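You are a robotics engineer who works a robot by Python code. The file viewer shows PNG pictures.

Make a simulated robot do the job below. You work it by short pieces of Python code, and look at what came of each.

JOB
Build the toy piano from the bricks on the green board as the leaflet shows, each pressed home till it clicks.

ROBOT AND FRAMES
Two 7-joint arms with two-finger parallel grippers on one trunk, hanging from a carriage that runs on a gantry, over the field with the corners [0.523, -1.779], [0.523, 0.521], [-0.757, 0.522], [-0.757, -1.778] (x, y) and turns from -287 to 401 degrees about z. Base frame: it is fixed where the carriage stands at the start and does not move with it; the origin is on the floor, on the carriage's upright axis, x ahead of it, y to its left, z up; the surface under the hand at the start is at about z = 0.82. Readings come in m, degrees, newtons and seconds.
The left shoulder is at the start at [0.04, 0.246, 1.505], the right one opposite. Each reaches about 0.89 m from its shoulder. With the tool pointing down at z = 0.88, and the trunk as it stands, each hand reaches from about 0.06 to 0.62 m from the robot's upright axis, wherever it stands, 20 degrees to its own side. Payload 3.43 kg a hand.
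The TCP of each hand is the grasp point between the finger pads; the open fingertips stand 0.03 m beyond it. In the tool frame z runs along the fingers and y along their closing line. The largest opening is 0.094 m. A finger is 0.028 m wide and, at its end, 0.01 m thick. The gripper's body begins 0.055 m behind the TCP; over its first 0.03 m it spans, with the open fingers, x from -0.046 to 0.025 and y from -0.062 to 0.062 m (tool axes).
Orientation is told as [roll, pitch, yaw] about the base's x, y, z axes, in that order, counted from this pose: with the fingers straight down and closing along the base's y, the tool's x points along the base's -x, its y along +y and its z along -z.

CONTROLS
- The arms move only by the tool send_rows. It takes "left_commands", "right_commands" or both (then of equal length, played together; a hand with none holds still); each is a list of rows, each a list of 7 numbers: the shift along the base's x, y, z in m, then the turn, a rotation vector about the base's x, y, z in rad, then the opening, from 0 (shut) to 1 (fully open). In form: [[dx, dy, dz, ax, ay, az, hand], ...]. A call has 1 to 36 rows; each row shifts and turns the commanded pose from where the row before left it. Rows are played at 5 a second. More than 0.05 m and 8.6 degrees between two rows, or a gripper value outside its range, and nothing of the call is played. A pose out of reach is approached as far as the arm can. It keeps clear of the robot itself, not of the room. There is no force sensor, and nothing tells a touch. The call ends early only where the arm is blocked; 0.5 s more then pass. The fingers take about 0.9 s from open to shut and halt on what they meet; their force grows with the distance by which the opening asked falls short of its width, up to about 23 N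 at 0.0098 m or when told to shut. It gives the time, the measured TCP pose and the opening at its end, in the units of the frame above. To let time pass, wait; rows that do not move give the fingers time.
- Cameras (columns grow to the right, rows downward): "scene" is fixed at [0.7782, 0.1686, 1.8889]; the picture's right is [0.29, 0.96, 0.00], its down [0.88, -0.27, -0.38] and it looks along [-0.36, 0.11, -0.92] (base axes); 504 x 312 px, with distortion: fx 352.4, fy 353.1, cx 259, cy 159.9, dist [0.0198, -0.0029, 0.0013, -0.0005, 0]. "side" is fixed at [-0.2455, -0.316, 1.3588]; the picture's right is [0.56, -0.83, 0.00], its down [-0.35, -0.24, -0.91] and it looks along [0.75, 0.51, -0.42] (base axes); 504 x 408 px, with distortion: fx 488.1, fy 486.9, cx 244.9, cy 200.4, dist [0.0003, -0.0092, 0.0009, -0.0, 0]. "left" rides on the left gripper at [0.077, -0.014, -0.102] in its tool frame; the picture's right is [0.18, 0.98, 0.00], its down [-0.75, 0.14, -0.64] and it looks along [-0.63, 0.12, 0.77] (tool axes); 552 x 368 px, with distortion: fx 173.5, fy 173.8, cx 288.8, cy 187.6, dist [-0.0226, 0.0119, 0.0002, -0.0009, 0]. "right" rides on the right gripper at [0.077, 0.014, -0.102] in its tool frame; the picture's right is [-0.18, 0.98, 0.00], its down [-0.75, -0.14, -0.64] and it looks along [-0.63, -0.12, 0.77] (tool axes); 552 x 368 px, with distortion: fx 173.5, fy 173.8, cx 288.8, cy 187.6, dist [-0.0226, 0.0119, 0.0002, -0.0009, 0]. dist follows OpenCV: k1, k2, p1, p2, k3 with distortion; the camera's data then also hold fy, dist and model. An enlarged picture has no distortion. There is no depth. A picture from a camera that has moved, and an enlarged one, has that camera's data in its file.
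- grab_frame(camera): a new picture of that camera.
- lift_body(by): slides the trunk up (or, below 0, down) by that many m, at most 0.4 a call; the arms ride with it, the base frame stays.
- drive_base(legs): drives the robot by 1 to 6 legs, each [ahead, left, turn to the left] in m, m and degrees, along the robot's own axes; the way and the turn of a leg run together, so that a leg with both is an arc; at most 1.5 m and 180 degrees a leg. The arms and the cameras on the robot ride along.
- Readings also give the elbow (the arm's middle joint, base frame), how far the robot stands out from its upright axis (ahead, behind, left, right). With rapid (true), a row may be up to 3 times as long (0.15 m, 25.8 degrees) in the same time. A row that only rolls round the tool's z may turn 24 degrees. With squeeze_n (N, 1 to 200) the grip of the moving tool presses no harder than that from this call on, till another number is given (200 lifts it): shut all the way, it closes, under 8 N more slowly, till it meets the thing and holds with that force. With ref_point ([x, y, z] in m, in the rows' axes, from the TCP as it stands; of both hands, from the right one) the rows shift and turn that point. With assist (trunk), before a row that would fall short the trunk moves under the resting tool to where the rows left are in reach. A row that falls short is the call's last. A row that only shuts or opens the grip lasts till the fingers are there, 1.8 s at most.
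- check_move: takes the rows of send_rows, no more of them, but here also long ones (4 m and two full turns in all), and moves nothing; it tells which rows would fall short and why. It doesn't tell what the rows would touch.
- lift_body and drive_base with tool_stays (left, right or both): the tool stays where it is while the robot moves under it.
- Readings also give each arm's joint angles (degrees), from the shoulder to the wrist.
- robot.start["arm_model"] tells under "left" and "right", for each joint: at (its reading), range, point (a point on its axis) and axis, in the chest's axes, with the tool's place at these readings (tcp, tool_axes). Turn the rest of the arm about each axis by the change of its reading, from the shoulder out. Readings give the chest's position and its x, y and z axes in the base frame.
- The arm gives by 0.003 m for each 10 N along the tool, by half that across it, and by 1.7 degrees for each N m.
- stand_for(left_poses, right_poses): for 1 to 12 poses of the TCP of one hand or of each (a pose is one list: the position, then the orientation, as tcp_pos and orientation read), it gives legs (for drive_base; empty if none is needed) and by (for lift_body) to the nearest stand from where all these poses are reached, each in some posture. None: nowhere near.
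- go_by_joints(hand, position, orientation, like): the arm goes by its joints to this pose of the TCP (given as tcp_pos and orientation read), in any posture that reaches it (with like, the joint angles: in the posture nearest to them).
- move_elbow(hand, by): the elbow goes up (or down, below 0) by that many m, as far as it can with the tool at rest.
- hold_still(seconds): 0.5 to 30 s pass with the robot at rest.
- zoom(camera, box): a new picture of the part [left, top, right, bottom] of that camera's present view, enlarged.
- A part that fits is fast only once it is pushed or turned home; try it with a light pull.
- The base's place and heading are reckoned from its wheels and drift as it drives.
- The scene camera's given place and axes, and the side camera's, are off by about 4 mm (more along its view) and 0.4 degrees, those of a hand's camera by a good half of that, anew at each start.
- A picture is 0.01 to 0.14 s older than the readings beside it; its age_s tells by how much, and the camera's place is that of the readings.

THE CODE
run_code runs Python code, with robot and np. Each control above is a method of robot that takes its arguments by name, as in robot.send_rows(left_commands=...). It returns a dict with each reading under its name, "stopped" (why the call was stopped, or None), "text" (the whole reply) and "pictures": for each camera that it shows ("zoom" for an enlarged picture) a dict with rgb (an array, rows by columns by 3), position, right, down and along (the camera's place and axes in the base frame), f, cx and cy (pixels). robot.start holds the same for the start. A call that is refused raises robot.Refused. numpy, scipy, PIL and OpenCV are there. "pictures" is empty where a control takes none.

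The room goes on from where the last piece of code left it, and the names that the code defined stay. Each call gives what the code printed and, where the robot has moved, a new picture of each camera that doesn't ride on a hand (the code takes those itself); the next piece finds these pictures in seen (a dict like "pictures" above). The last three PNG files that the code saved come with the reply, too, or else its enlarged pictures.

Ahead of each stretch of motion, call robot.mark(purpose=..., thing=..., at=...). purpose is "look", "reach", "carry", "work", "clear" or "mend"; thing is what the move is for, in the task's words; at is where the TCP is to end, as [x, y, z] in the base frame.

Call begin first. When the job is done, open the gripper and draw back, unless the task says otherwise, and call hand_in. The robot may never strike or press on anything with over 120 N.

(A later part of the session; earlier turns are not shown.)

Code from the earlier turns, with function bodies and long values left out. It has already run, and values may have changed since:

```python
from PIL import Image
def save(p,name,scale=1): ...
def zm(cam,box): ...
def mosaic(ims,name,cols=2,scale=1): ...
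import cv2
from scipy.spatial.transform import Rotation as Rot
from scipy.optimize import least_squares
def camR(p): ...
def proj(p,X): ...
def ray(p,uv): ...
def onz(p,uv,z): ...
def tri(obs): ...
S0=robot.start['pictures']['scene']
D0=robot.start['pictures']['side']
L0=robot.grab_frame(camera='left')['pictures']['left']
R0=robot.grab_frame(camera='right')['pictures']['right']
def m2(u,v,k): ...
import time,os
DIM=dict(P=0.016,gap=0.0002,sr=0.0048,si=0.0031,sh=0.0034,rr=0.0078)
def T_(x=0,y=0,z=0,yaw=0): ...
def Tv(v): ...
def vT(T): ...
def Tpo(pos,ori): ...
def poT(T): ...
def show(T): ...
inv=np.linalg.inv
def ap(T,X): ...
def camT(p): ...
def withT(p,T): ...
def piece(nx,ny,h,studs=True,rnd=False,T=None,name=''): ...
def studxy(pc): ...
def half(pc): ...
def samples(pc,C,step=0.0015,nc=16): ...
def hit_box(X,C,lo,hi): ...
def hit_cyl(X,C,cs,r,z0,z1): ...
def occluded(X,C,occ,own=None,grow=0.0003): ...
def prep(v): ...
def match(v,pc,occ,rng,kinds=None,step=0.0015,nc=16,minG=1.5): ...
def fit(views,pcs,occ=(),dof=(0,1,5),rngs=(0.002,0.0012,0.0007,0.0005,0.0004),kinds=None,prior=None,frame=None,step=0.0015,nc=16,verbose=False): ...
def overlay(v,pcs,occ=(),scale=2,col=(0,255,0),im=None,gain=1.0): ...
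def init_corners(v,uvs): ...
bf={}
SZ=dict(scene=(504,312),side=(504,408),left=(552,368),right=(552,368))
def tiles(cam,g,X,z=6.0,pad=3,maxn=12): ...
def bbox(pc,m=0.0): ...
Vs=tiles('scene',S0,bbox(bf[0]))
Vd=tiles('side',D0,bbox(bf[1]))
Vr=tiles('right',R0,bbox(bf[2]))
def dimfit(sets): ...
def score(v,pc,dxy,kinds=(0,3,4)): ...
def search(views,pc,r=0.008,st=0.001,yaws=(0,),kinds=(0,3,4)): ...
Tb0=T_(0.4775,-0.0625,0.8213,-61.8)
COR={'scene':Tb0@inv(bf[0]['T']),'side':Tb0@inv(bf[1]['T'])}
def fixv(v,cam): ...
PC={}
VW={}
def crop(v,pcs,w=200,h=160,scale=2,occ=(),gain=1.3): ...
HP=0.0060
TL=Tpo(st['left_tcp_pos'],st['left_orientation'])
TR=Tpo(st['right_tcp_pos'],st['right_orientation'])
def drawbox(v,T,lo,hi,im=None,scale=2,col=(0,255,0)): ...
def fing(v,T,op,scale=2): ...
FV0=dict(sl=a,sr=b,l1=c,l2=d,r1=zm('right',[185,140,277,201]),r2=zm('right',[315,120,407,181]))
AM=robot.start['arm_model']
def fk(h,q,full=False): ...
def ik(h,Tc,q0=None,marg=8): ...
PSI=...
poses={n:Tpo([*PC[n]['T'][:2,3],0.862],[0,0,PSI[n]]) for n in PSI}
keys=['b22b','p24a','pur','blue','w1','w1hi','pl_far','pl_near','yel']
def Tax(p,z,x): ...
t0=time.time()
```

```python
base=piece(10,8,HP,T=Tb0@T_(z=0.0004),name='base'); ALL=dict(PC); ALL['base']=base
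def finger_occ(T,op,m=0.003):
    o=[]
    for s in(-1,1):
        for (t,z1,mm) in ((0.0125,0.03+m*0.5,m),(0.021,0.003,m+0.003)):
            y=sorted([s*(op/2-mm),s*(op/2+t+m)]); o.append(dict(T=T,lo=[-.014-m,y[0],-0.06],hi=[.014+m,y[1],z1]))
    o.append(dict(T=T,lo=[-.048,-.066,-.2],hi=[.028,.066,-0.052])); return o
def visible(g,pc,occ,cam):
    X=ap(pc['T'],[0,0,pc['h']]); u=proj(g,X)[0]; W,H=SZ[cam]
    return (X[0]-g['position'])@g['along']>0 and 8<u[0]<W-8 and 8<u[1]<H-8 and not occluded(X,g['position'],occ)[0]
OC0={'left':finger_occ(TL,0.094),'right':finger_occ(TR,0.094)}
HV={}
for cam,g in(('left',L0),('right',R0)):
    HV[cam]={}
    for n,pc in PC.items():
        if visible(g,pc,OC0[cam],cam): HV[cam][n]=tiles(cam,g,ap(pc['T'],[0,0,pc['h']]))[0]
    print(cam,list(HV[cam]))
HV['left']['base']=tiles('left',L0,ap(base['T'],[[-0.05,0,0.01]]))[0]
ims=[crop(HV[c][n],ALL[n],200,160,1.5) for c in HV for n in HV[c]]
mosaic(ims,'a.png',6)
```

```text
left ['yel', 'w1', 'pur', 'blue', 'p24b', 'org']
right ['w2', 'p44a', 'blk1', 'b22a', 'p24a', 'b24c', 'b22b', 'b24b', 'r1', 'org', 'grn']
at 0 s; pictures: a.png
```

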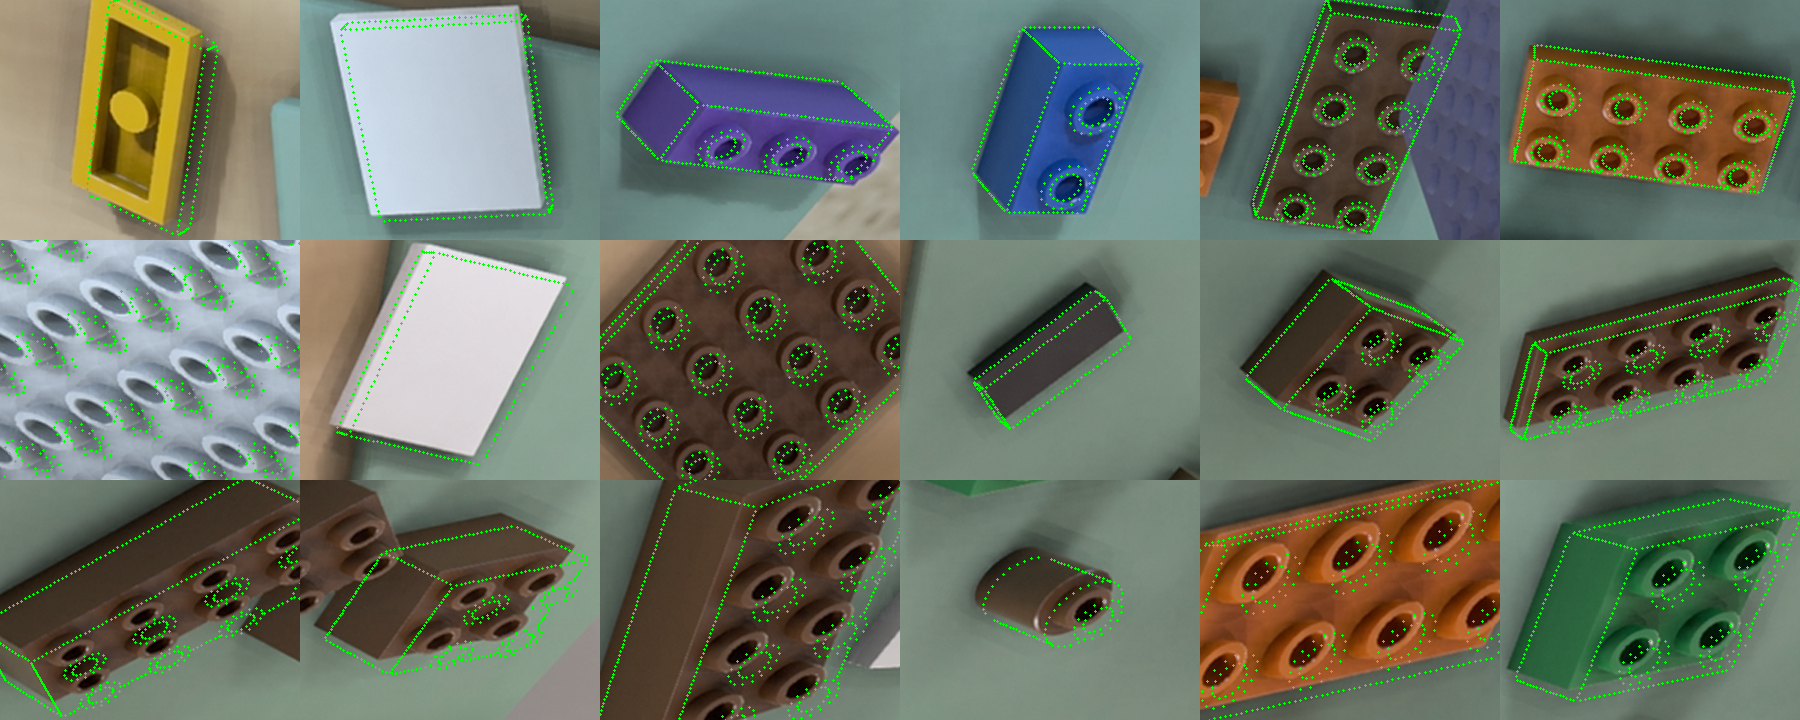

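```python
import copy
def clone(pc): q=dict(pc); q['T']=pc['T'].copy(); return q
def shift_search(v,pc,r=0.008,st=0.0007):
    q=clone(pc); search([v],q,r,st); return q
COR['right']=Tb0@inv(bf[2]['T'])
# left: first guess from per-part shifts
obs=[]
for n in ['w1','pur','blue','org','yel']:
    v=HV['left'][n]; q=shift_search(v,ALL[n],0.006); fit([v],q,dof=(0,1),occ=OC0['left'],rngs=(0.001,0.0006)); X=ap(ALL[n]['T'],[0,0,q['h']]); obs.append((v,X,proj(v,ap(q['T'],[0,0,q['h']])))); print(n,(q['T'][:3,3]-ALL[n]['T'][:3,3])*1000)
CL=camT(L0)
r=least_squares(lambda x:np.concatenate([(proj(withT(v,CL@Tv(x)),X)-u).ravel() for v,X,u in obs]+[x/np.array([.003]*3+[.006]*3)]),np.zeros(6)); print(r.x,r.fun.round(1))
COR['left']=CL@Tv(r.x)@inv(CL)
OB=[(c,v,n) for n in PC for c,v in VW[n].items() if not(c=='side' and n=='p44b')]+[(c,v,n) for c in HV for n,v in HV[c].items()]+[('scene',v,'base') for v in Vs]+[('side',v,'base') for v in Vd]+[('right',v,'base') for v in Vr]
C0={'scene':camT(S0),'side':camT(D0),'left':camT(L0),'right':camT(R0)}; cams=list(C0); names=list(ALL)
ZT=0.8217; ZB=0.8310
def zof(n,zt,zb): return zt if n in('base','p44a') else (zt+DIM['sh'] if n=='yel' else zb)
def bundle(rng):
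    global ZT,ZB
    M=[]
    for c,v,n in OB:
        m=match(fixv(v,c),ALL[n],list(ALL.values())+OC0.get(c,[]),rng,step=0.003,nc=8)
        if m and len(m['P']): m['c']=c;m['nm']=n; m['R']=None; M.append(m)
    x0=np.concatenate([vT(inv(C0[c])@COR[c]@C0[c]) for c in cams]+[np.r_[ALL[n]['T'][:2,3],np.arctan2(ALL[n]['T'][1,0],ALL[n]['T'][0,0])] for n in names]+[[ZT,ZB,0]])
    sd={'scene':[.0025,.0025,.004,.004,.004,.004],'side':[.0025,.0025,.004,.004,.004,.004],'left':[.0015,.0015,.0022,.0025,.0025,.0025],'right':[.0015,.0015,.0022,.0025,.0025,.0025]}
    sdv=np.concatenate([sd[c] for c in cams])
    def unpack(x):
        Cc={c:C0[c]@Tv(x[6*k:6*k+6]) for k,c in enumerate(cams)}
        Tp={n:T_(x[24+3*k],x[25+3*k],zof(n,x[-3],x[-2]),np.degrees(x[26+3*k])) for k,n in enumerate(names)}; return Cc,Tp
    def res(x):
        Cc,Tp=unpack(x); r=[]
        for m in M:
            v=m['v']; c=ap(inv(Cc[m['c']])@Tp[m['nm']],m['P']*(1+x[-1])); uv=c[:,:2]/c[:,2:]*v['f']+[v['cx'],v['cy']]
            e=((uv-m['uv'])*m['n']).sum(1); r.append(e)
        return np.concatenate(r)
    w0=np.concatenate([m['w'] for m in M]); x=x0.copy()
    for it in range(4):
        r=res(x); J=np.array([(res(x+1e-6*e)-r)/1e-6 for e in np.eye(len(x))]).T; w=w0/(1+(r/(rng*1500))**2)**2
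        pr=np.zeros(len(x)); pr[:24]=1/sdv**2; pr[24:]=1; pr[-1]=1/0.01**2; d=x.copy(); d[24:-1]=0
        A=J.T@(J*w[:,None])+np.diag(pr); x=x-np.linalg.solve(A,J.T@(w*r)+pr*d)
    Cc,Tp=unpack(x)
    for c in cams: COR[c]=Cc[c]@inv(C0[c])
    for n in names: ALL[n]['T']=Tp[n]
    ZT,ZB=x[-3],x[-2]; r=res(x); k=0; st={}
    for m in M: st.setdefault(m['c'],[]).append(r[k:k+len(m['P'])]); k+=len(m['P'])
    print('z',ZT,ZB,'scale',x[-1],{c:np.median(abs(np.concatenate(s))).round(2) for c,s in st.items()}); return x
for rng in (0.0015,0.001,0.0006,0.0005): xb=bundle(rng)
for k,c in enumerate(cams): print(c,xb[6*k:6*k+3]*1000,np.degrees(xb[6*k+3:6*k+6]))
print(show(base['T']))
mosaic([crop(fixv(HV[c][n],c),ALL[n],200,160,1.5) for c in HV for n in HV[c]],'a.png',6)
```

```text
w1 [-1.178 -1.434  0.   ]
pur [0.5802 2.0284 0.    ]
blue [0.0259 0.8856 0.    ]
org [ 0.4967 -0.9965  0.    ]
yel [-1.558  -2.2349  0.    ]
[ 0.0007 -0.0007  0.0033 -0.0011  0.0013 -0.003 ] [-0.4 -0.1 -0.4  0.4  0.3 -0.5  0.3  0.   0.2  0.2  0.2 -0.2  1.1 -0.2  0.2 -0.5]
z 0.8230448489085692 0.8320121997818162 scale -0.002220052563848482 {'scene': np.float64(0.18), 'side': np.float64(0.21), 'left': np.float64(0.69), 'right': np.float64(0.2)}
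z 0.823232520773197 0.8322386879942495 scale -0.002568763814262139 {'scene': np.float64(0.19), 'side': np.float64(0.2), 'left': np.float64(0.55), 'right': np.float64(0.2)}
z 0.8233549442834516 0.8323741565715317 scale -0.002562627323022829 {'scene': np.float64(0.19), 'side': np.float64(0.2), 'left': np.float64(0.41), 'right': np.float64(0.2)}
z 0.8233942951448235 0.832421774614272 scale -0.002531971943304036 {'scene': np.float64(0.18), 'side': np.float64(0.2), 'left': np.float64(0.41), 'right': np.float64(0.2)}
scene [-2.1431 -1.0238  1.8239] [-0.0665 -0.1532  0.2193]
side [0.9771 0.369  0.1741] [-0.0508 -0.1866  0.0066]
left [ 0.8827 -0.082   2.2466] [-0.0435  0.0674 -0.1189]
right [-0.0479  0.7322 -1.7162] [-0.1448  0.1169  0.2462]
[476.7  -61.67 823.39   0.     0.   -61.86]
at 0 s; pictures: a.png
```

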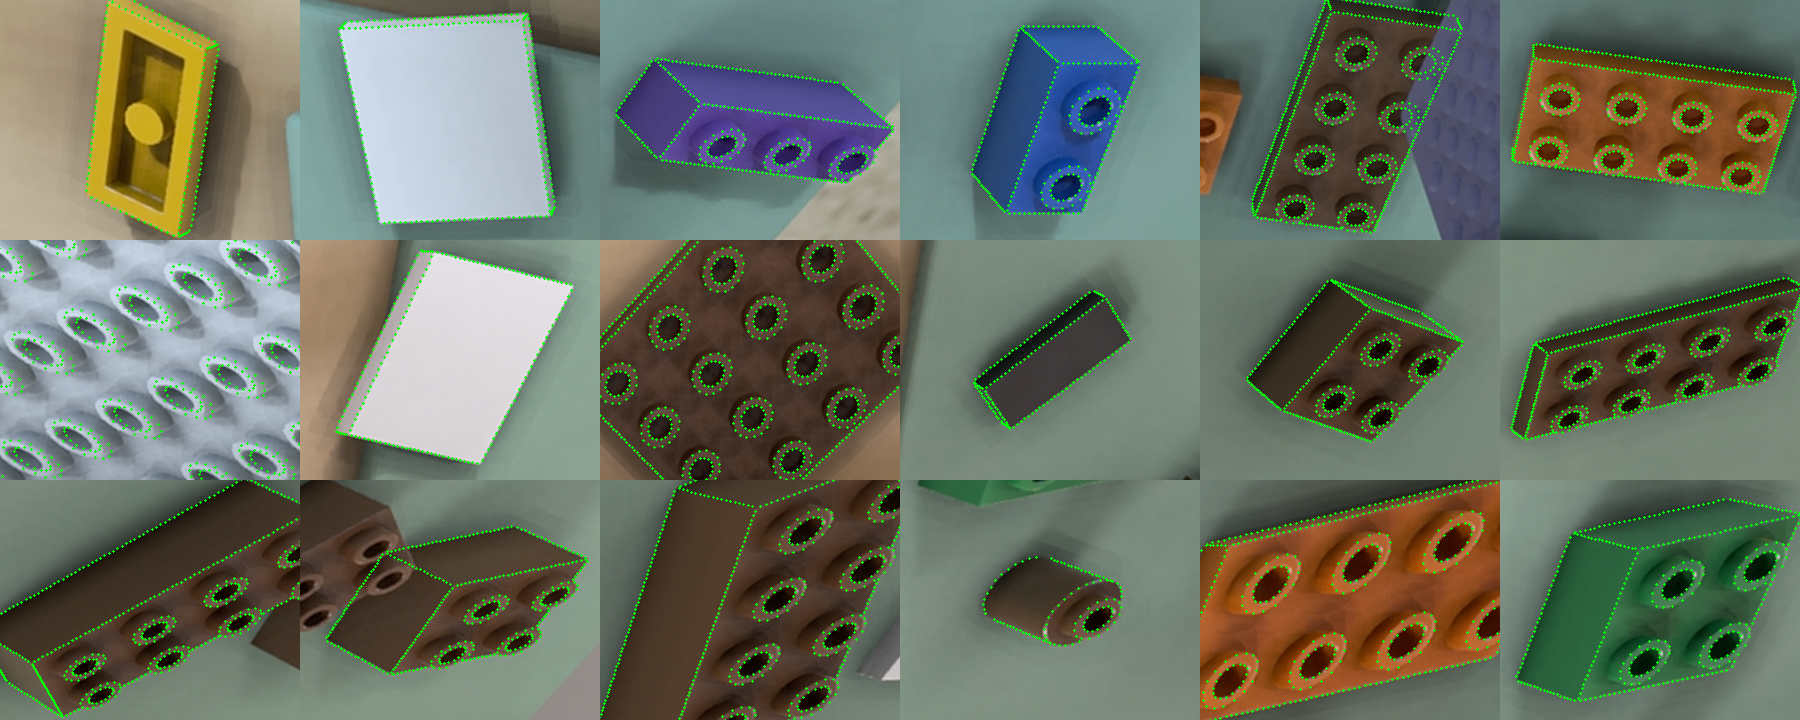

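```python
DIM['P']=0.016*(1-0.0025)
xb=bundle(0.0005)
def pad(v,T,op,im=None,scale=2,w=.014):
    for s in(-1,1):
        y=s*op/2; im=drawbox(v,T,[-w,y,0],[w,y,.03],im,scale)
    return im
def fz(cam,g,T,s,z=6):
    return tiles(cam,g,ap(T,[0,s*0.049,0.02]),z)[0]
FV={('left',s):fz('left',L0,TL,s) for s in(-1,1)}; FV.update({('right',s):fz('right',R0,TR,s) for s in(-1,1)})
FS={('left',s):fz('side',D0,TL,s,10) for s in(-1,1)}; FS[('right',1)]=fz('side',D0,TR,1,10)
FC={('left',s):fz('scene',S0,TL,s,10) for s in(-1,1)}; FC.update({('right',s):fz('scene',S0,TR,s,10) for s in(-1,1)})
TT={'left':TL,'right':TR}
mosaic([pad(fixv(v,h),TT[h],0.0985,scale=1.7) for (h,s),v in FV.items()],'a.png',2)
mosaic([pad(fixv(v,'side'),TT[h],0.0985,scale=1.3) for (h,s),v in FS.items()]+[pad(fixv(v,'scene'),TT[h],0.0985,scale=1.3) for (h,s),v in FC.items()],'b.png',3)
```

```text
z 0.8234482755633039 0.8324703263773087 scale -0.0003947711218543346 {'scene': np.float64(0.19), 'side': np.float64(0.2), 'left': np.float64(0.42), 'right': np.float64(0.2)}
at 0 s; pictures: a.png, b.png
```

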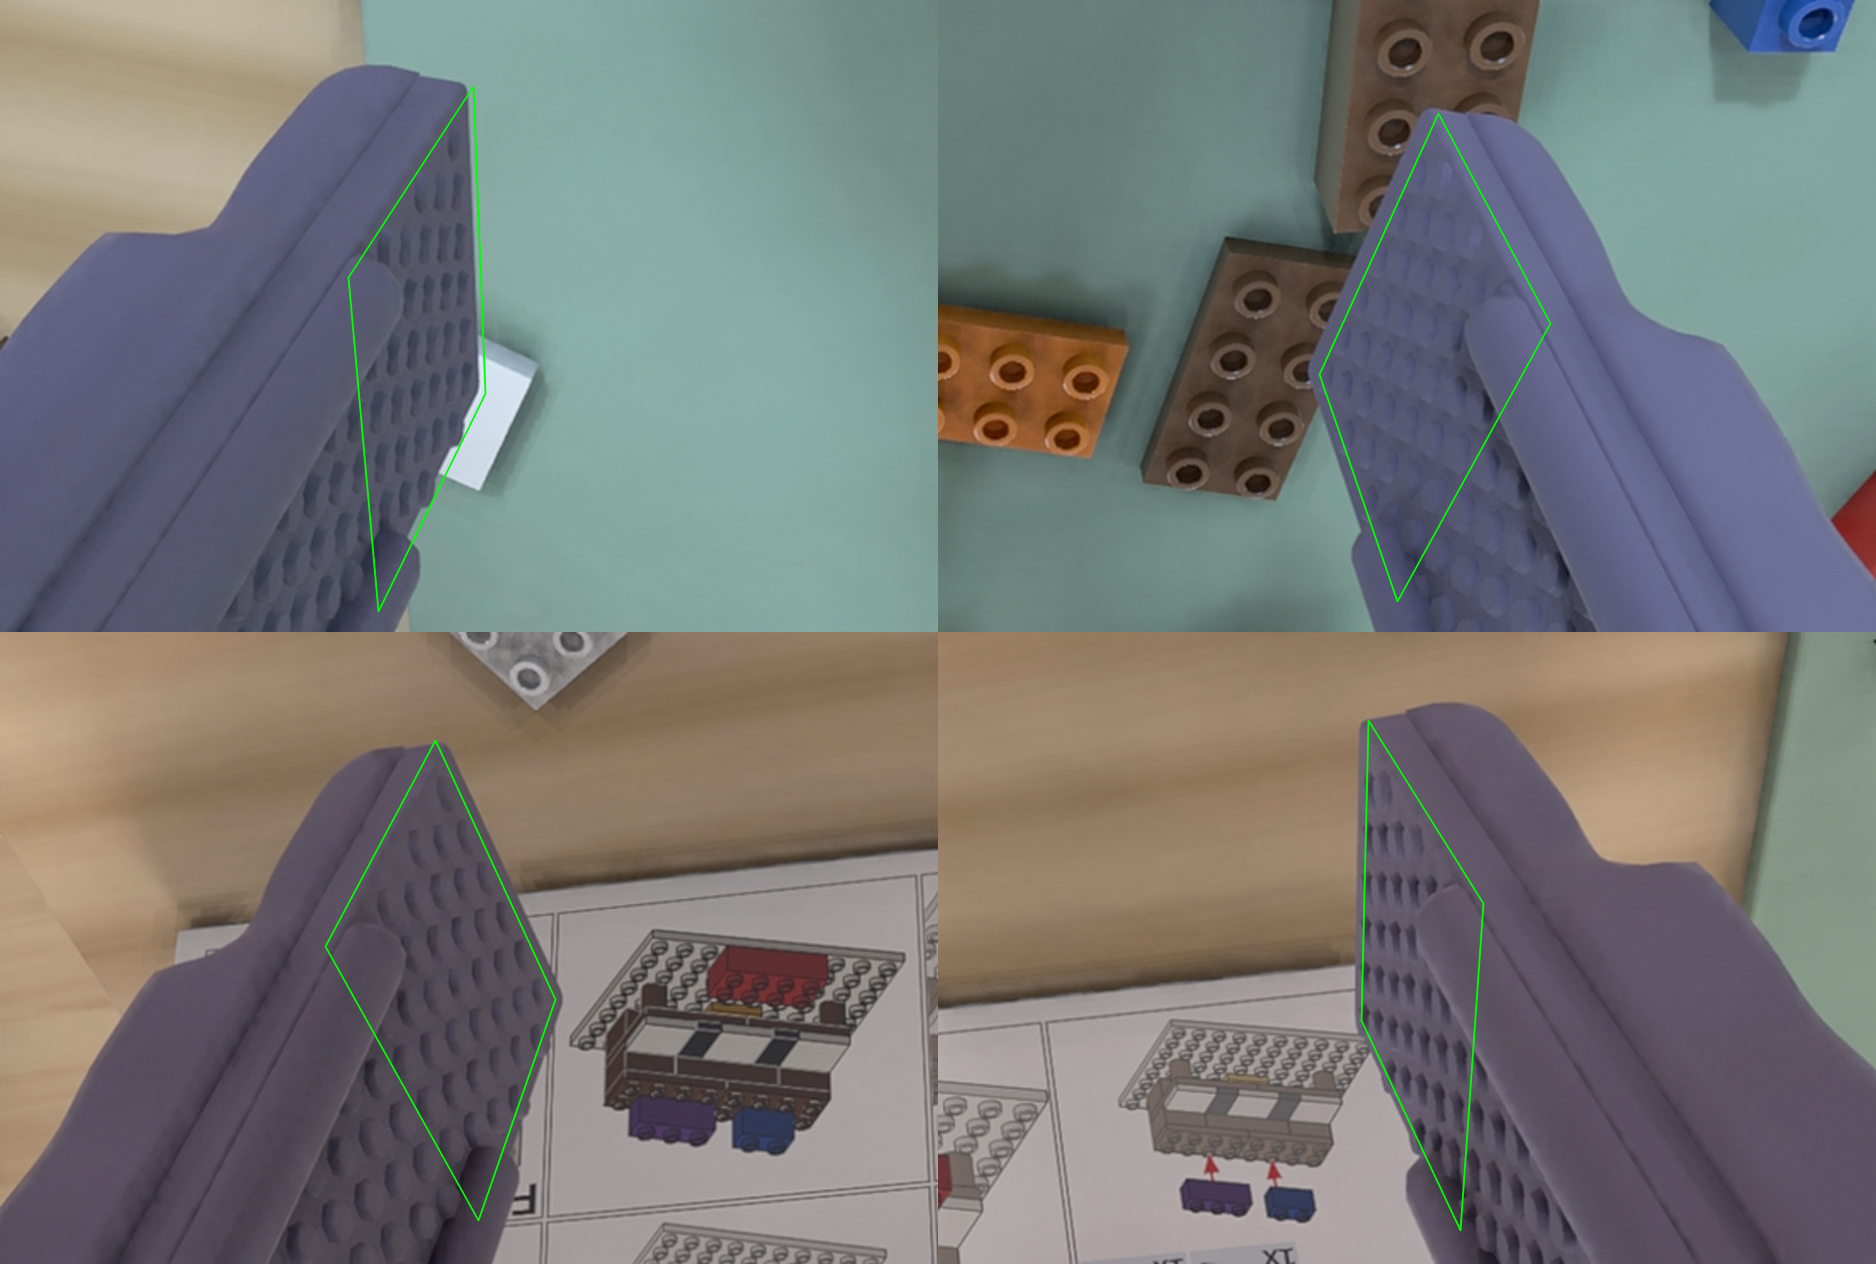

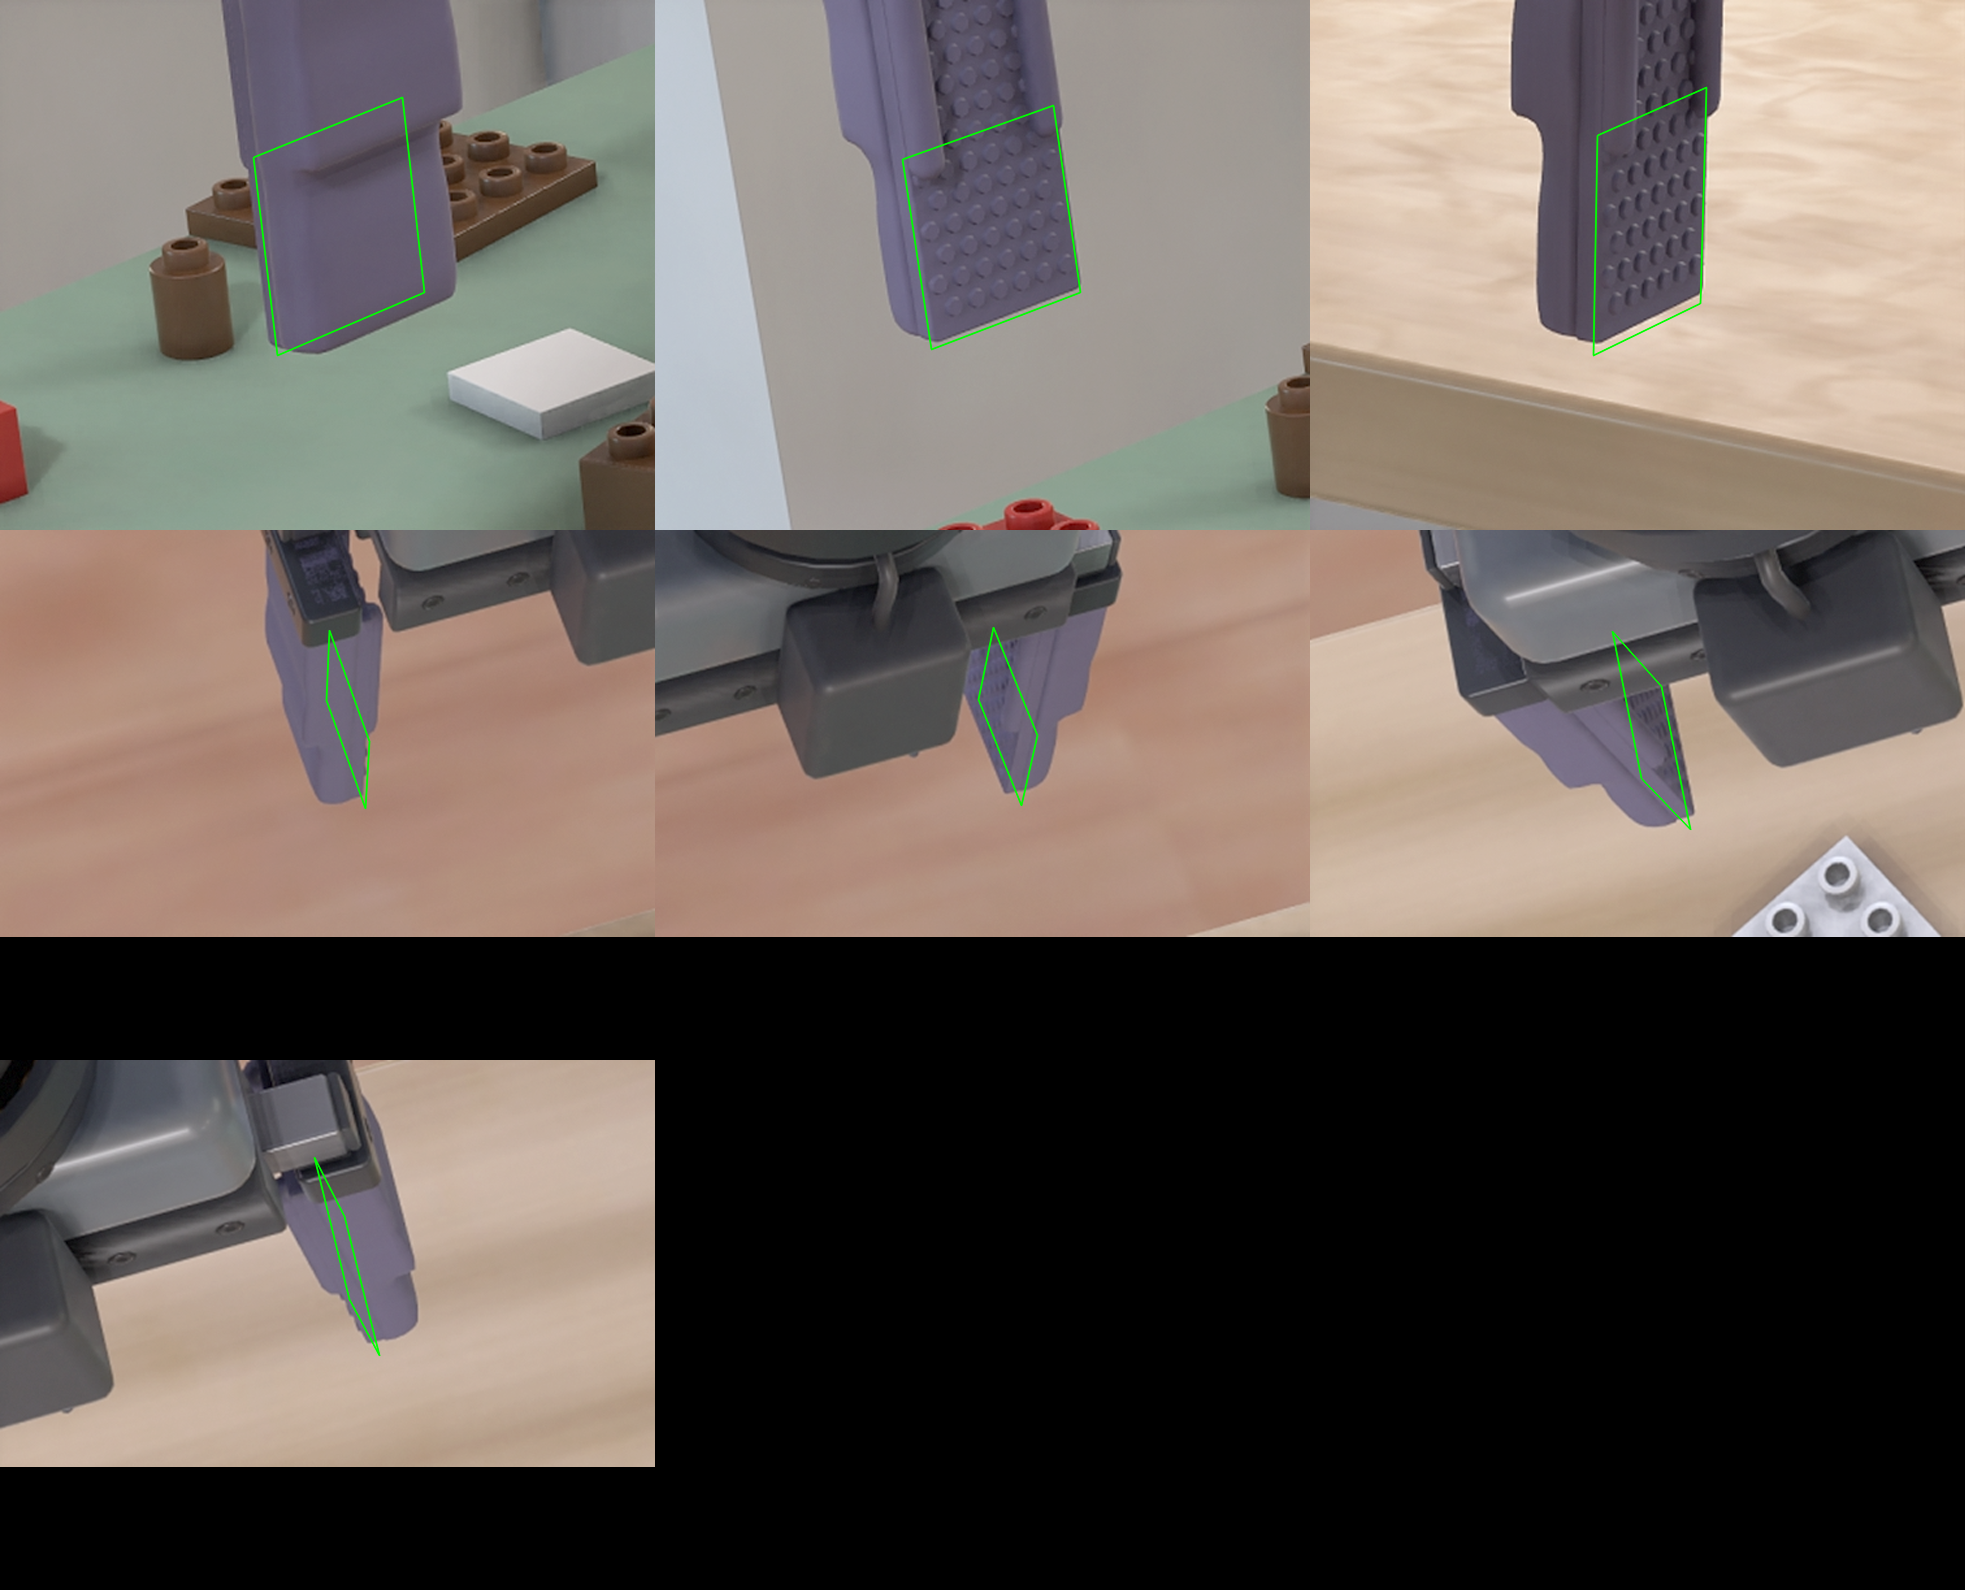

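```python
def pa(u,v,k): return [(u-938*(k%2)+.5)/1.7-.5,(v-632*(k//2)+.5)/1.7-.5]
def pb(u,v,k): return [(u-655*(k%3)+.5)/1.3-.5,(v-530*(k//3)+.5)/1.3-.5]
f_=lambda h,s: fixv(FV[(h,s)],h); s_=lambda h,s: fixv(FS[(h,s)],'side'); c_=lambda h,s: fixv(FC[(h,s)],'scene')
OBS={('left',-1,'near'):[(f_('left',-1),pa(467,84,0)),(s_('left',-1),pb(273,349,0))],
('left',-1,'far'):[(f_('left',-1),pa(479,390,0)),(c_('left',-1),pb(362,797,3))],
('left',1,'near'):[(f_('left',1),pa(1427,108,1)),(s_('left',1),pb(936,343,1))],
('left',1,'far'):[(f_('left',1),pa(1309,372,1)),(s_('left',1),pb(1081,287,1)),(c_('left',1),pb(1006,795,4))],
('right',-1,'far'):[(f_('right',-1),pa(563,1000,2)),(c_('right',-1),pb(1696,817,5))],
('right',1,'near'):[(f_('right',1),pa(1360,721,3)),(s_('right',1),pb(1600,343,2))],
('right',1,'far'):[(f_('right',1),pa(1355,1021,3)),(s_('right',1),pb(1703,291,2)),(c_('right',1),pb(368,1343,6))]}
for k,o in OBS.items():
    X=tri(o); print(k,(ap(inv(TT[k[0]]),X)[0]*1000).round(2),[np.linalg.norm(proj(v,X)[0]-u).round(1) for v,u in o])
for h in('left','right'):
    print(h,'given',show(inv(TT[h])@C0[h]),'fixed',show(inv(TT[h])@COR[h]@C0[h]))
```

```text
('left', -1, 'near') [ 14.71 -49.36  28.74] [np.float64(0.0), np.float64(0.0)]
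('left', -1, 'far') [-12.3  -49.31  27.94] [np.float64(1.4), np.float64(0.7)]
('left', 1, 'near') [14.74 47.27 28.44] [np.float64(2.1), np.float64(1.5)]
('left', 1, 'far') [-12.04  46.52  27.67] [np.float64(3.7), np.float64(2.0), np.float64(1.1)]
('right', -1, 'far') [-12.9  -47.47  27.98] [np.float64(0.9), np.float64(0.6)]
('right', 1, 'near') [14.9  47.91 27.81] [np.float64(2.0), np.float64(1.4)]
('right', 1, 'far') [-12.3   48.04  27.58] [np.float64(0.7), np.float64(1.0), np.float64(0.7)]
left given [  77.3   -14.38 -102.08  -39.89    0.08   79.48] fixed [  76.08  -13.23 -100.31  -39.93    0.05   79.35]
right given [  76.1    15.   -101.7   -39.92   -0.02  100.54] fixed [  76.61   15.06 -103.46  -40.06    0.23  100.65]
at 0 s; pictures: none, as the robot has not moved
```

```python
OFF={'left':np.array([1.25,-1.2,-1.8])/1000,'right':np.array([1.2,0.25,-2.2])/1000}
XC={h:inv(TT[h]@T_(*OFF[h]))@COR[h]@C0[h] for h in TT}
for h in XC: print(h,show(XC[h]))
ST=T_(0.045,0.129,1.38,-25)
for k in ['yel','w1','w1hi','p44b','r2','w3','pl_far','pl_near','b24a']:
    q,e,m=ik('left',inv(ST)@poses[k]); print(k,q.round(0),round(e,1),round(m))
Rplace=Tpo([0.481,-0.057,0.863],[0,0,28.2]); q,e,m=ik('right',inv(ST)@Rplace); print('Rplace',q.round(),e,m); qRp=q
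qLy=ik('left',inv(ST)@poses['yel'])[0]
out=[]
for fx,fy,fz_ in [(0.38,0.05,-0.36),(0.42,0.05,-0.30),(0.36,0.0,-0.40),(0.42,0.0,-0.36)]:
  for az in (-100,-90,-75):
    for el in (0,-15,15):
        d=np.array([np.cos(np.radians(az))*np.cos(np.radians(el)),np.sin(np.radians(az))*np.cos(np.radians(el)),np.sin(np.radians(el))]); p=np.array([fx,fy,fz_])
        A=Tax(p-d*0.027,d,[-1,0,0]); B=Tax(p+d*0.027,-d,[0,0,-1])
        qa,ea,ma=ik('left',A,qLy); qb,eb,mb=ik('right',B,qRp)
        out.append((min(ma,mb) if ea+eb<1 else -ea-eb,fx,fy,fz_,az,el,qa.round(),qb.round()))
for o in sorted(out,key=lambda o:-o[0])[:10]: print(o)
v=fixv(VW['yel']['scene'],'scene'); im=overlay(v,PC['yel'],scale=3); Ty=PC['yel']['T']
for s in(-1,1): drawbox(v,Ty,[-.014,s*0.0115,-0.003],[.014,s*0.0215,0.006],im,3,(255,0,0))
Image.fromarray(im).save('a.png'); print(show(Ty))
```

```text
left [ 74.83 -12.03 -98.51 -39.93   0.05  79.35]
right [  75.41   14.81 -101.26  -40.06    0.23  100.65]
yel [-40.   6.  -6. 126.  -7. -86.  24.] 0.0 18
w1 [-43. -14.  16. 129.  -9. -85. -64.] 0.0 9
w1hi [-44. -14.  14. 139.  -2. -93. -69.] 0.0 5
p44b [ 21.  34.  56.  42.   4. -81. -34.] 0.0 34
r2 [ 10.  20.  63.  69.  12. -91. -51.] 0.0 24
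w3 [  9.  13.  54.  77.   8. -93. -46.] 0.0 22
pl_far [ 29. -13. -25.  54. -14. -85.   4.] 0.0 10
pl_near [   9.   -8.  -22.   97.  -13. -109.   -2.] 0.0 6
b24a [-18. -14.  47. 116.  45. -96. -53.] 0.0 9
Rplace [ 17. -10. -30.  72.   1. -92. -23.] 0.00247253868699211 12.846639643641879
(np.float64(20.276462245756186), 0.36, 0.0, -0.4, -90, -15, array([  6.,  29., -26., 101., -64.,  10., 105.]), array([ 11.,  28., -39.,  79., -56.,  49.,   0.]))
(np.float64(12.37519951244748), 0.42, 0.0, -0.36, -100, 0, array([ 27.,  26., -37.,  76., -72.,  36.,  96.]), array([  4.,  23., -20.,  95., -58.,  19.,  13.]))
(np.float64(9.963551166535495), 0.38, 0.05, -0.36, -90, 0, array([  5.,  27., -15.,  93., -74.,  26.,  98.]), array([  7.,  17., -22.,  92., -68.,  16.,   9.]))
(np.float64(3.8410026388783507), 0.42, 0.05, -0.3, -75, 15, array([ -2.,   7.,   7.,  95., -80.,  21.,  99.]), array([ 34.,  22., -35.,  89., -76.,  17.,  23.]))
(np.float64(3.558638518113966), 0.42, 0.0, -0.36, -75, -15, array([ -1.,   4.,   2., 104., -80., -14., 101.]), array([ 39.,  20., -56.,  52., -80.,  63., -13.]))
(np.float64(3.135028858028093), 0.42, 0.05, -0.3, -75, -15, array([  2.,  15.,   3., 114., -81.,  -5., 115.]), array([ 30.,  15., -33.,  67., -81.,  43.,   1.]))
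(np.float64(2.9039767811296997), 0.38, 0.05, -0.36, -75, -15, array([ -8.,  12.,   5., 112., -80.,  -5., 103.]), array([ 27.,  15., -39.,  62., -81.,  45.,  -9.]))
(np.float64(2.301792144128271), 0.36, 0.0, -0.4, -90, 15, array([  7.,  16., -19.,  71., -81.,  36.,  76.]), array([  1.,  15.,  -9.,  98., -82.,  -1.,   9.]))
(np.float64(2.0758289931205525), 0.36, 0.0, -0.4, -75, -15, array([-11.,   1.,   5., 107., -81., -14.,  92.]), array([ 29.,  21., -51.,  57., -82.,  57., -19.]))
(np.float64(1.9759557105229817), 0.38, 0.05, -0.36, -75, 0, array([ -9.,  10.,   6., 102., -79.,  10.,  96.]), array([ 22.,  16., -28.,  76., -82.,  23.,   2.]))
[316.65 242.75 827.64   0.     0.   164.82]
at 0 s; pictures: a.png
```

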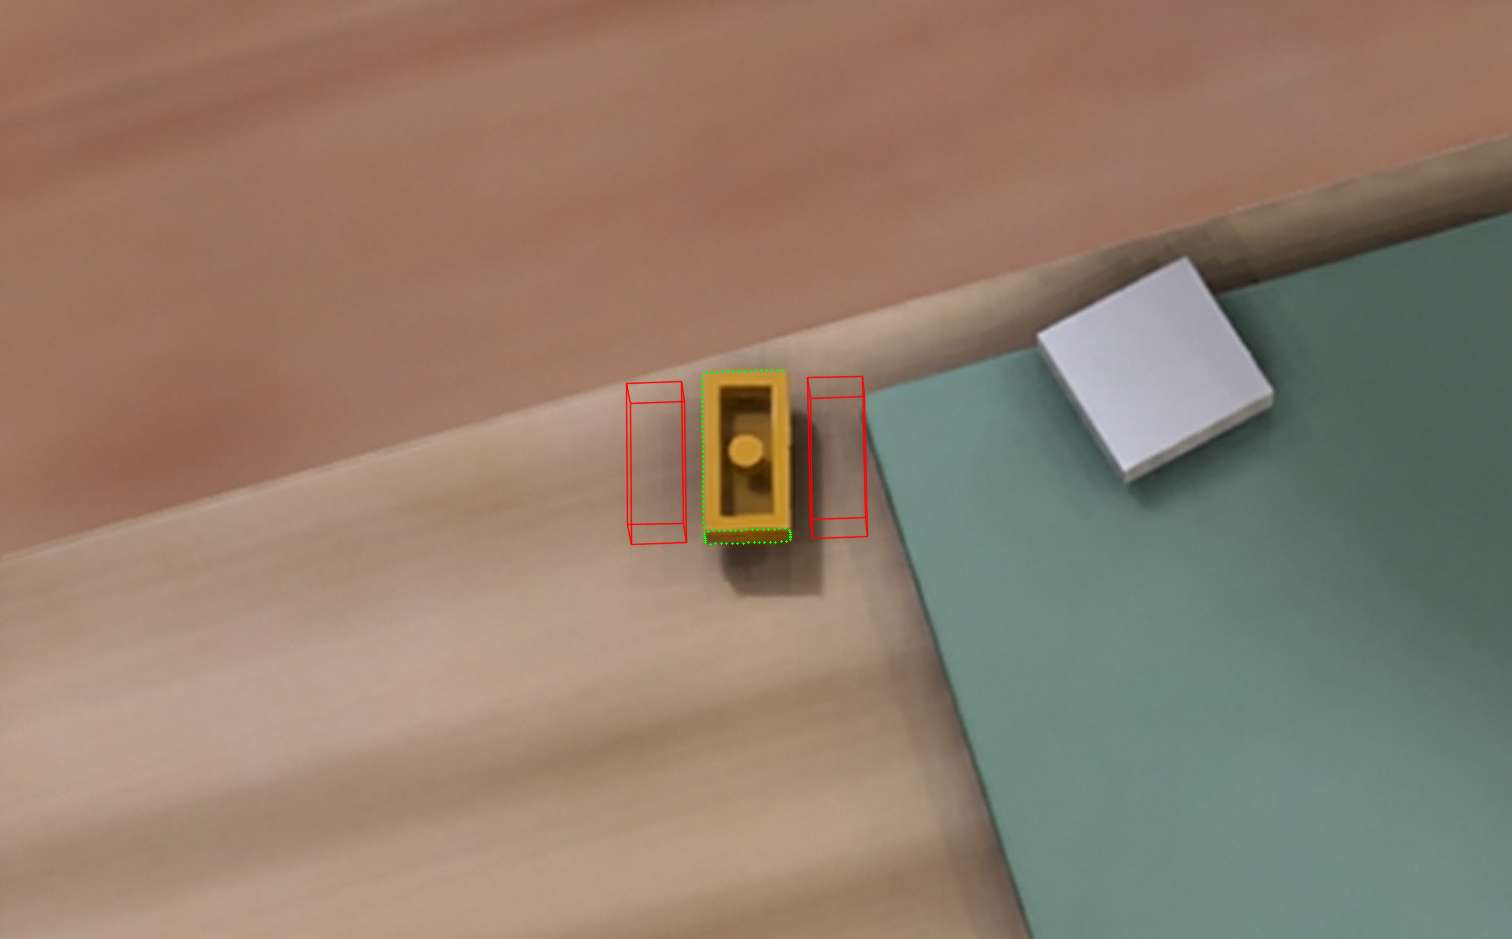

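```python
src2=r'''
from scipy.spatial.transform import Slerp
OPMAX=0.094
def rdT(r,h): return Tpo(r[h+'_tcp_pos'],r[h+'_orientation'])
def curve(pts,rad=0.05,n=400):
    pts=[np.array(p,float) for p in pts]; out=[pts[0]]
    rad=[rad]*len(pts) if np.isscalar(rad) else [0]+list(rad)
    for k in range(1,len(pts)-1):
        a,b,c=pts[k-1],pts[k],pts[k+1]; la,lc=np.linalg.norm(b-a),np.linalg.norm(c-b)
        if la<1e-6 or lc<1e-6: out.append(b); continue
        ra=min(rad[k],la*(1 if k==1 else .5)); rc=min(rad[k]*2,lc*(1 if k==len(pts)-2 else .5))
        if k==len(pts)-2 and k>1: ra=min(rad[k]*2,la*.5); rc=min(rad[k],lc)
        p0=b+(a-b)/la*ra; p2=b+(c-b)/lc*rc
        for t in np.linspace(0,1,30): out.append((1-t)**2*p0+2*t*(1-t)*b+t*t*p2)
    out.append(pts[-1]); out=np.array(out); s=np.r_[0,np.cumsum(np.linalg.norm(np.diff(out,axis=0),axis=1))]
    return out,s
def sstep(u): u=np.clip(u,0,1); return u*u*(3-2*u)
def plan(T0,T1,via=(),o0=0,o1=None,n=None,rad=0.05,rot=(0,1),opn=(0,1),vmax=0.04,ends=(0.25,0.3),Rvia=None):
    o1=o0 if o1 is None else o1
    P,s=curve([T0[:3,3],*via,T1[:3,3]],rad); L=s[-1]
    Rs=[T0[:3,:3]]+([Rvia] if Rvia is not None else [])+[T1[:3,:3]]; RR=Rot.from_matrix(np.array(Rs)); an=np.r_[0,np.cumsum((RR[1:]*RR[:-1].inv()).magnitude()+1e-9)]; sl=Slerp(an/an[-1],RR)
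    for N in ([n] if n else range(1,200)):
        t=(np.arange(N)+.5)/N; v=np.minimum(1,np.minimum(t/ends[0],(1-t)/ends[1])); u=np.cumsum(v)/v.sum(); tt=(np.arange(N)+1)/N
        X=np.array([np.interp(u*L,s,P[:,k]) for k in range(3)]).T if L>1e-9 else np.tile(T0[:3,3],(N,1))
        w=np.clip((u-rot[0])/(rot[1]-rot[0]),0,1); w=w if rot==(0,1) else 0.5*w+0.5*sstep(w); R=sl(np.clip(w,0,1)); R0=Rot.concatenate([RR[0],R[:-1]]) if N>1 else Rot.concatenate([RR[0]])
        d=np.diff(np.r_[[T0[:3,3]],X],axis=0); a=(R*R0.inv()).as_rotvec()
        if n or (np.linalg.norm(d,axis=1).max()<=vmax and np.degrees(np.linalg.norm(a,axis=1).max())<=7.8): break
    o=o0+(o1-o0)*np.clip((tt-opn[0])/(opn[1]-opn[0]),0,1)
    return np.c_[d,a,np.clip(o/OPMAX,0,1)]
def after(T,rows):
    T=T.copy()
    for r in rows: T[:3,3]+=r[:3]; T[:3,:3]=Rot.from_rotvec(r[3:6]).as_matrix()@T[:3,:3]
    return T
def send(left=None,right=None,quiet=False,**kw):
    global RD
    rows={h:np.array(r,float) for h,r in(('left',left),('right',right)) if r is not None}; N=max(len(r) for r in rows.values())
    for h,r in rows.items():
        if len(r)<N: rows[h]=np.r_[r,np.tile(np.r_[np.zeros(6),r[-1,6]],(N-len(r),1))]
    for k in range(0,N,36):
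        RD=robot.send_rows(**{h+'_commands':r[k:k+36].tolist() for h,r in rows.items()},**kw)
        for h,r in rows.items(): CMD[h]=after(CMD[h],r[k:k+36]); OP[h]=r[k:k+36][-1,6]*OPMAX
        if RD['stopped']: print('STOPPED',RD['stopped'],RD['text']); break
    for h in rows:
        e=rdT(RD,h); LOG.append((h,CMD[h].copy(),e,RD[h+'_opening'],RD['time_s']))
        if not quiet: print(h,'t',RD['time_s'],'pos',RD[h+'_tcp_pos'],'err mm',((e[:3,3]-CMD[h][:3,3])*1000).round(1),'deg',np.degrees(Rot.from_matrix(e[:3,:3]@CMD[h][:3,:3].T).as_rotvec()).round(2),'op',RD[h+'_opening'],'q',np.round(RD[h+'_joint angles']))
    return RD
def check(left=None,right=None):
    r=robot.check_move(**{h+'_commands':np.array(r).tolist() for h,r in(('left',left),('right',right)) if r is not None}); return r['text']
def toCMD(h,F): return WW[h]@F@T_(*(-OFF[h]))
def toF(h,T): return inv(WW[h])@T@T_(*OFF[h])
def Fpo(x,y,ztip,psi): return Tpo([x,y,ztip+0.03],[0,0,psi])
def mark(p,thing,T): robot.mark(purpose=p,thing=thing,at=[float(round(v,4)) for v in T[:3,3]])
def up(T,d): T=T.copy(); T[2,3]+=d; return T
def handviews(h,F,pcs,z=6,m=0.004):
    g=robot.grab_frame(camera=h)['pictures'][h]; Cc=F@XC[h]; gp=withT(g,Cc); out=[]
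    for pc in pcs:
        X=bbox(pc,m) if isinstance(pc,dict) else pc
        out+=[withT(v,Cc) for v in tiles(h,gp,X,z)]
    return out,gp
def stillviews(cam,X,z=6):
    g=fixv(S0 if cam=='scene' else D0,cam); return [fixv(v,cam) for v in tiles(cam,g,X,z)]
def locate(h,F,views,pcs,occ=(),op=None,srch=0.004,rngs=(0.0012,0.0007,0.0005,0.0004),prior=(0.01,0.01,0.003,0.006,0.006,0.03),kinds=None,step=0.0015,nc=16):
    """finds the finger frame F from pieces whose places are known. returns F, views"""
    op=RD[h+'_opening'] if op is None else op
    qs=[clone(p) for p in pcs]; oc=finger_occ(F,op)+[o for o in occ]
    if srch:
        q=clone(qs[0]); u=[np.linalg.norm(proj(v,ap(q['T'],[0,0,q['h']]))[0]-[276,186]) for v in views]; search([views[int(np.argmin(u))]],q,srch,max(0.0005,srch/10)); D=q['T']@inv(qs[0]['T'])
        for q in qs: q['T']=D@q['T']
    i=fit(views,qs,oc,dof=range(6),rngs=rngs,prior=list(prior),kinds=kinds,step=step,nc=nc)
    D=pcs[0]['T']@inv(qs[0]['T']); Fm=D@F
    print('locate n',i['n'],'/',i['N'],'med',round(i['med'],2),'inl',round(i['inl'],2),'dF mm',((Fm[:3,3]-F[:3,3])*1000).round(2),'deg',np.degrees(Rot.from_matrix(D[:3,:3]).as_rotvec()).round(2))
    return Fm,[withT(v,Fm@XC[h]) for v in views]
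def diffF(Fa,Fb):
    """Fb less Fa, in world axes"""
    return np.r_[(Fb[:3,3]-Fa[:3,3])*1000,np.degrees(Rot.from_matrix(Fb[:3,:3]@Fa[:3,:3].T).as_rotvec())].round(2)
'''
open('mot.py','w').write(src2); exec(src2)
RD=robot.start; LOG=[]; CAL=[]
CMD={'left':Tpo([0.3203,0.3824,1.0366],[0,0,0]),'right':Tpo([0.4606,0.0498,1.1305],[0,0,0])}; OP={'left':0.094,'right':0.094}; WW={'left':np.eye(4),'right':np.eye(4)}
Ty=PC['yel']['T']; psi=show(Ty)[5]-180
Fh=Fpo(*Ty[:2,3],ZT+0.0102+0.012,psi); Th=toCMD('left',Fh)
rows=plan(CMD['left'],Th,via=[Th[:3,3]+[0,0.01,0.07]],o0=0.094,o1=0.020,rad=0.08,opn=(0,0.75)); print(len(rows),check(left=rows))
mark('reach','yellow 1x2 plate',Th); send(left=rows)
F=toF('left',rdT(RD,'left'))
V,g=handviews('left',F,[PC['yel'],PC['w1']])
Fm,V=locate('left',F,V,[PC['yel'],PC['w1']],srch=0)
print('to hover',diffF(Fm,Fh))
sv=stillviews('side',ap(Fh,[0,0,0.03]))[0]
mosaic([pad(V[0],Fm,0.022,overlay(V[0],PC['yel'],scale=1.7),1.7),overlay(V[-1],PC['w1'],scale=1.7),pad(sv,Fm,0.022,overlay(sv,PC['yel'],scale=1.7),1.7),cv2.resize(g['rgb'],None,fx=1.7,fy=1.7)],'a.png',2)
```

```text
8 every row is in reach
left t 2.0 pos [0.3168, 0.2416, 0.8748] err mm [-1.4 -2.   1. ] deg [0.   0.   0.28] op 0.02 q [-17.  -1.  -1.  94.   5. -78. -19.]
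locate n 112 / 166 med 0.34 inl 0.75 dF mm [-0.94 -0.3  -1.  ] deg [ 0.39 -0.51 -0.48]
to hover [ 2.3   2.28  0.05 -0.39  0.51  0.2 ]
at 2 s; pictures: scene, side, a.png
```

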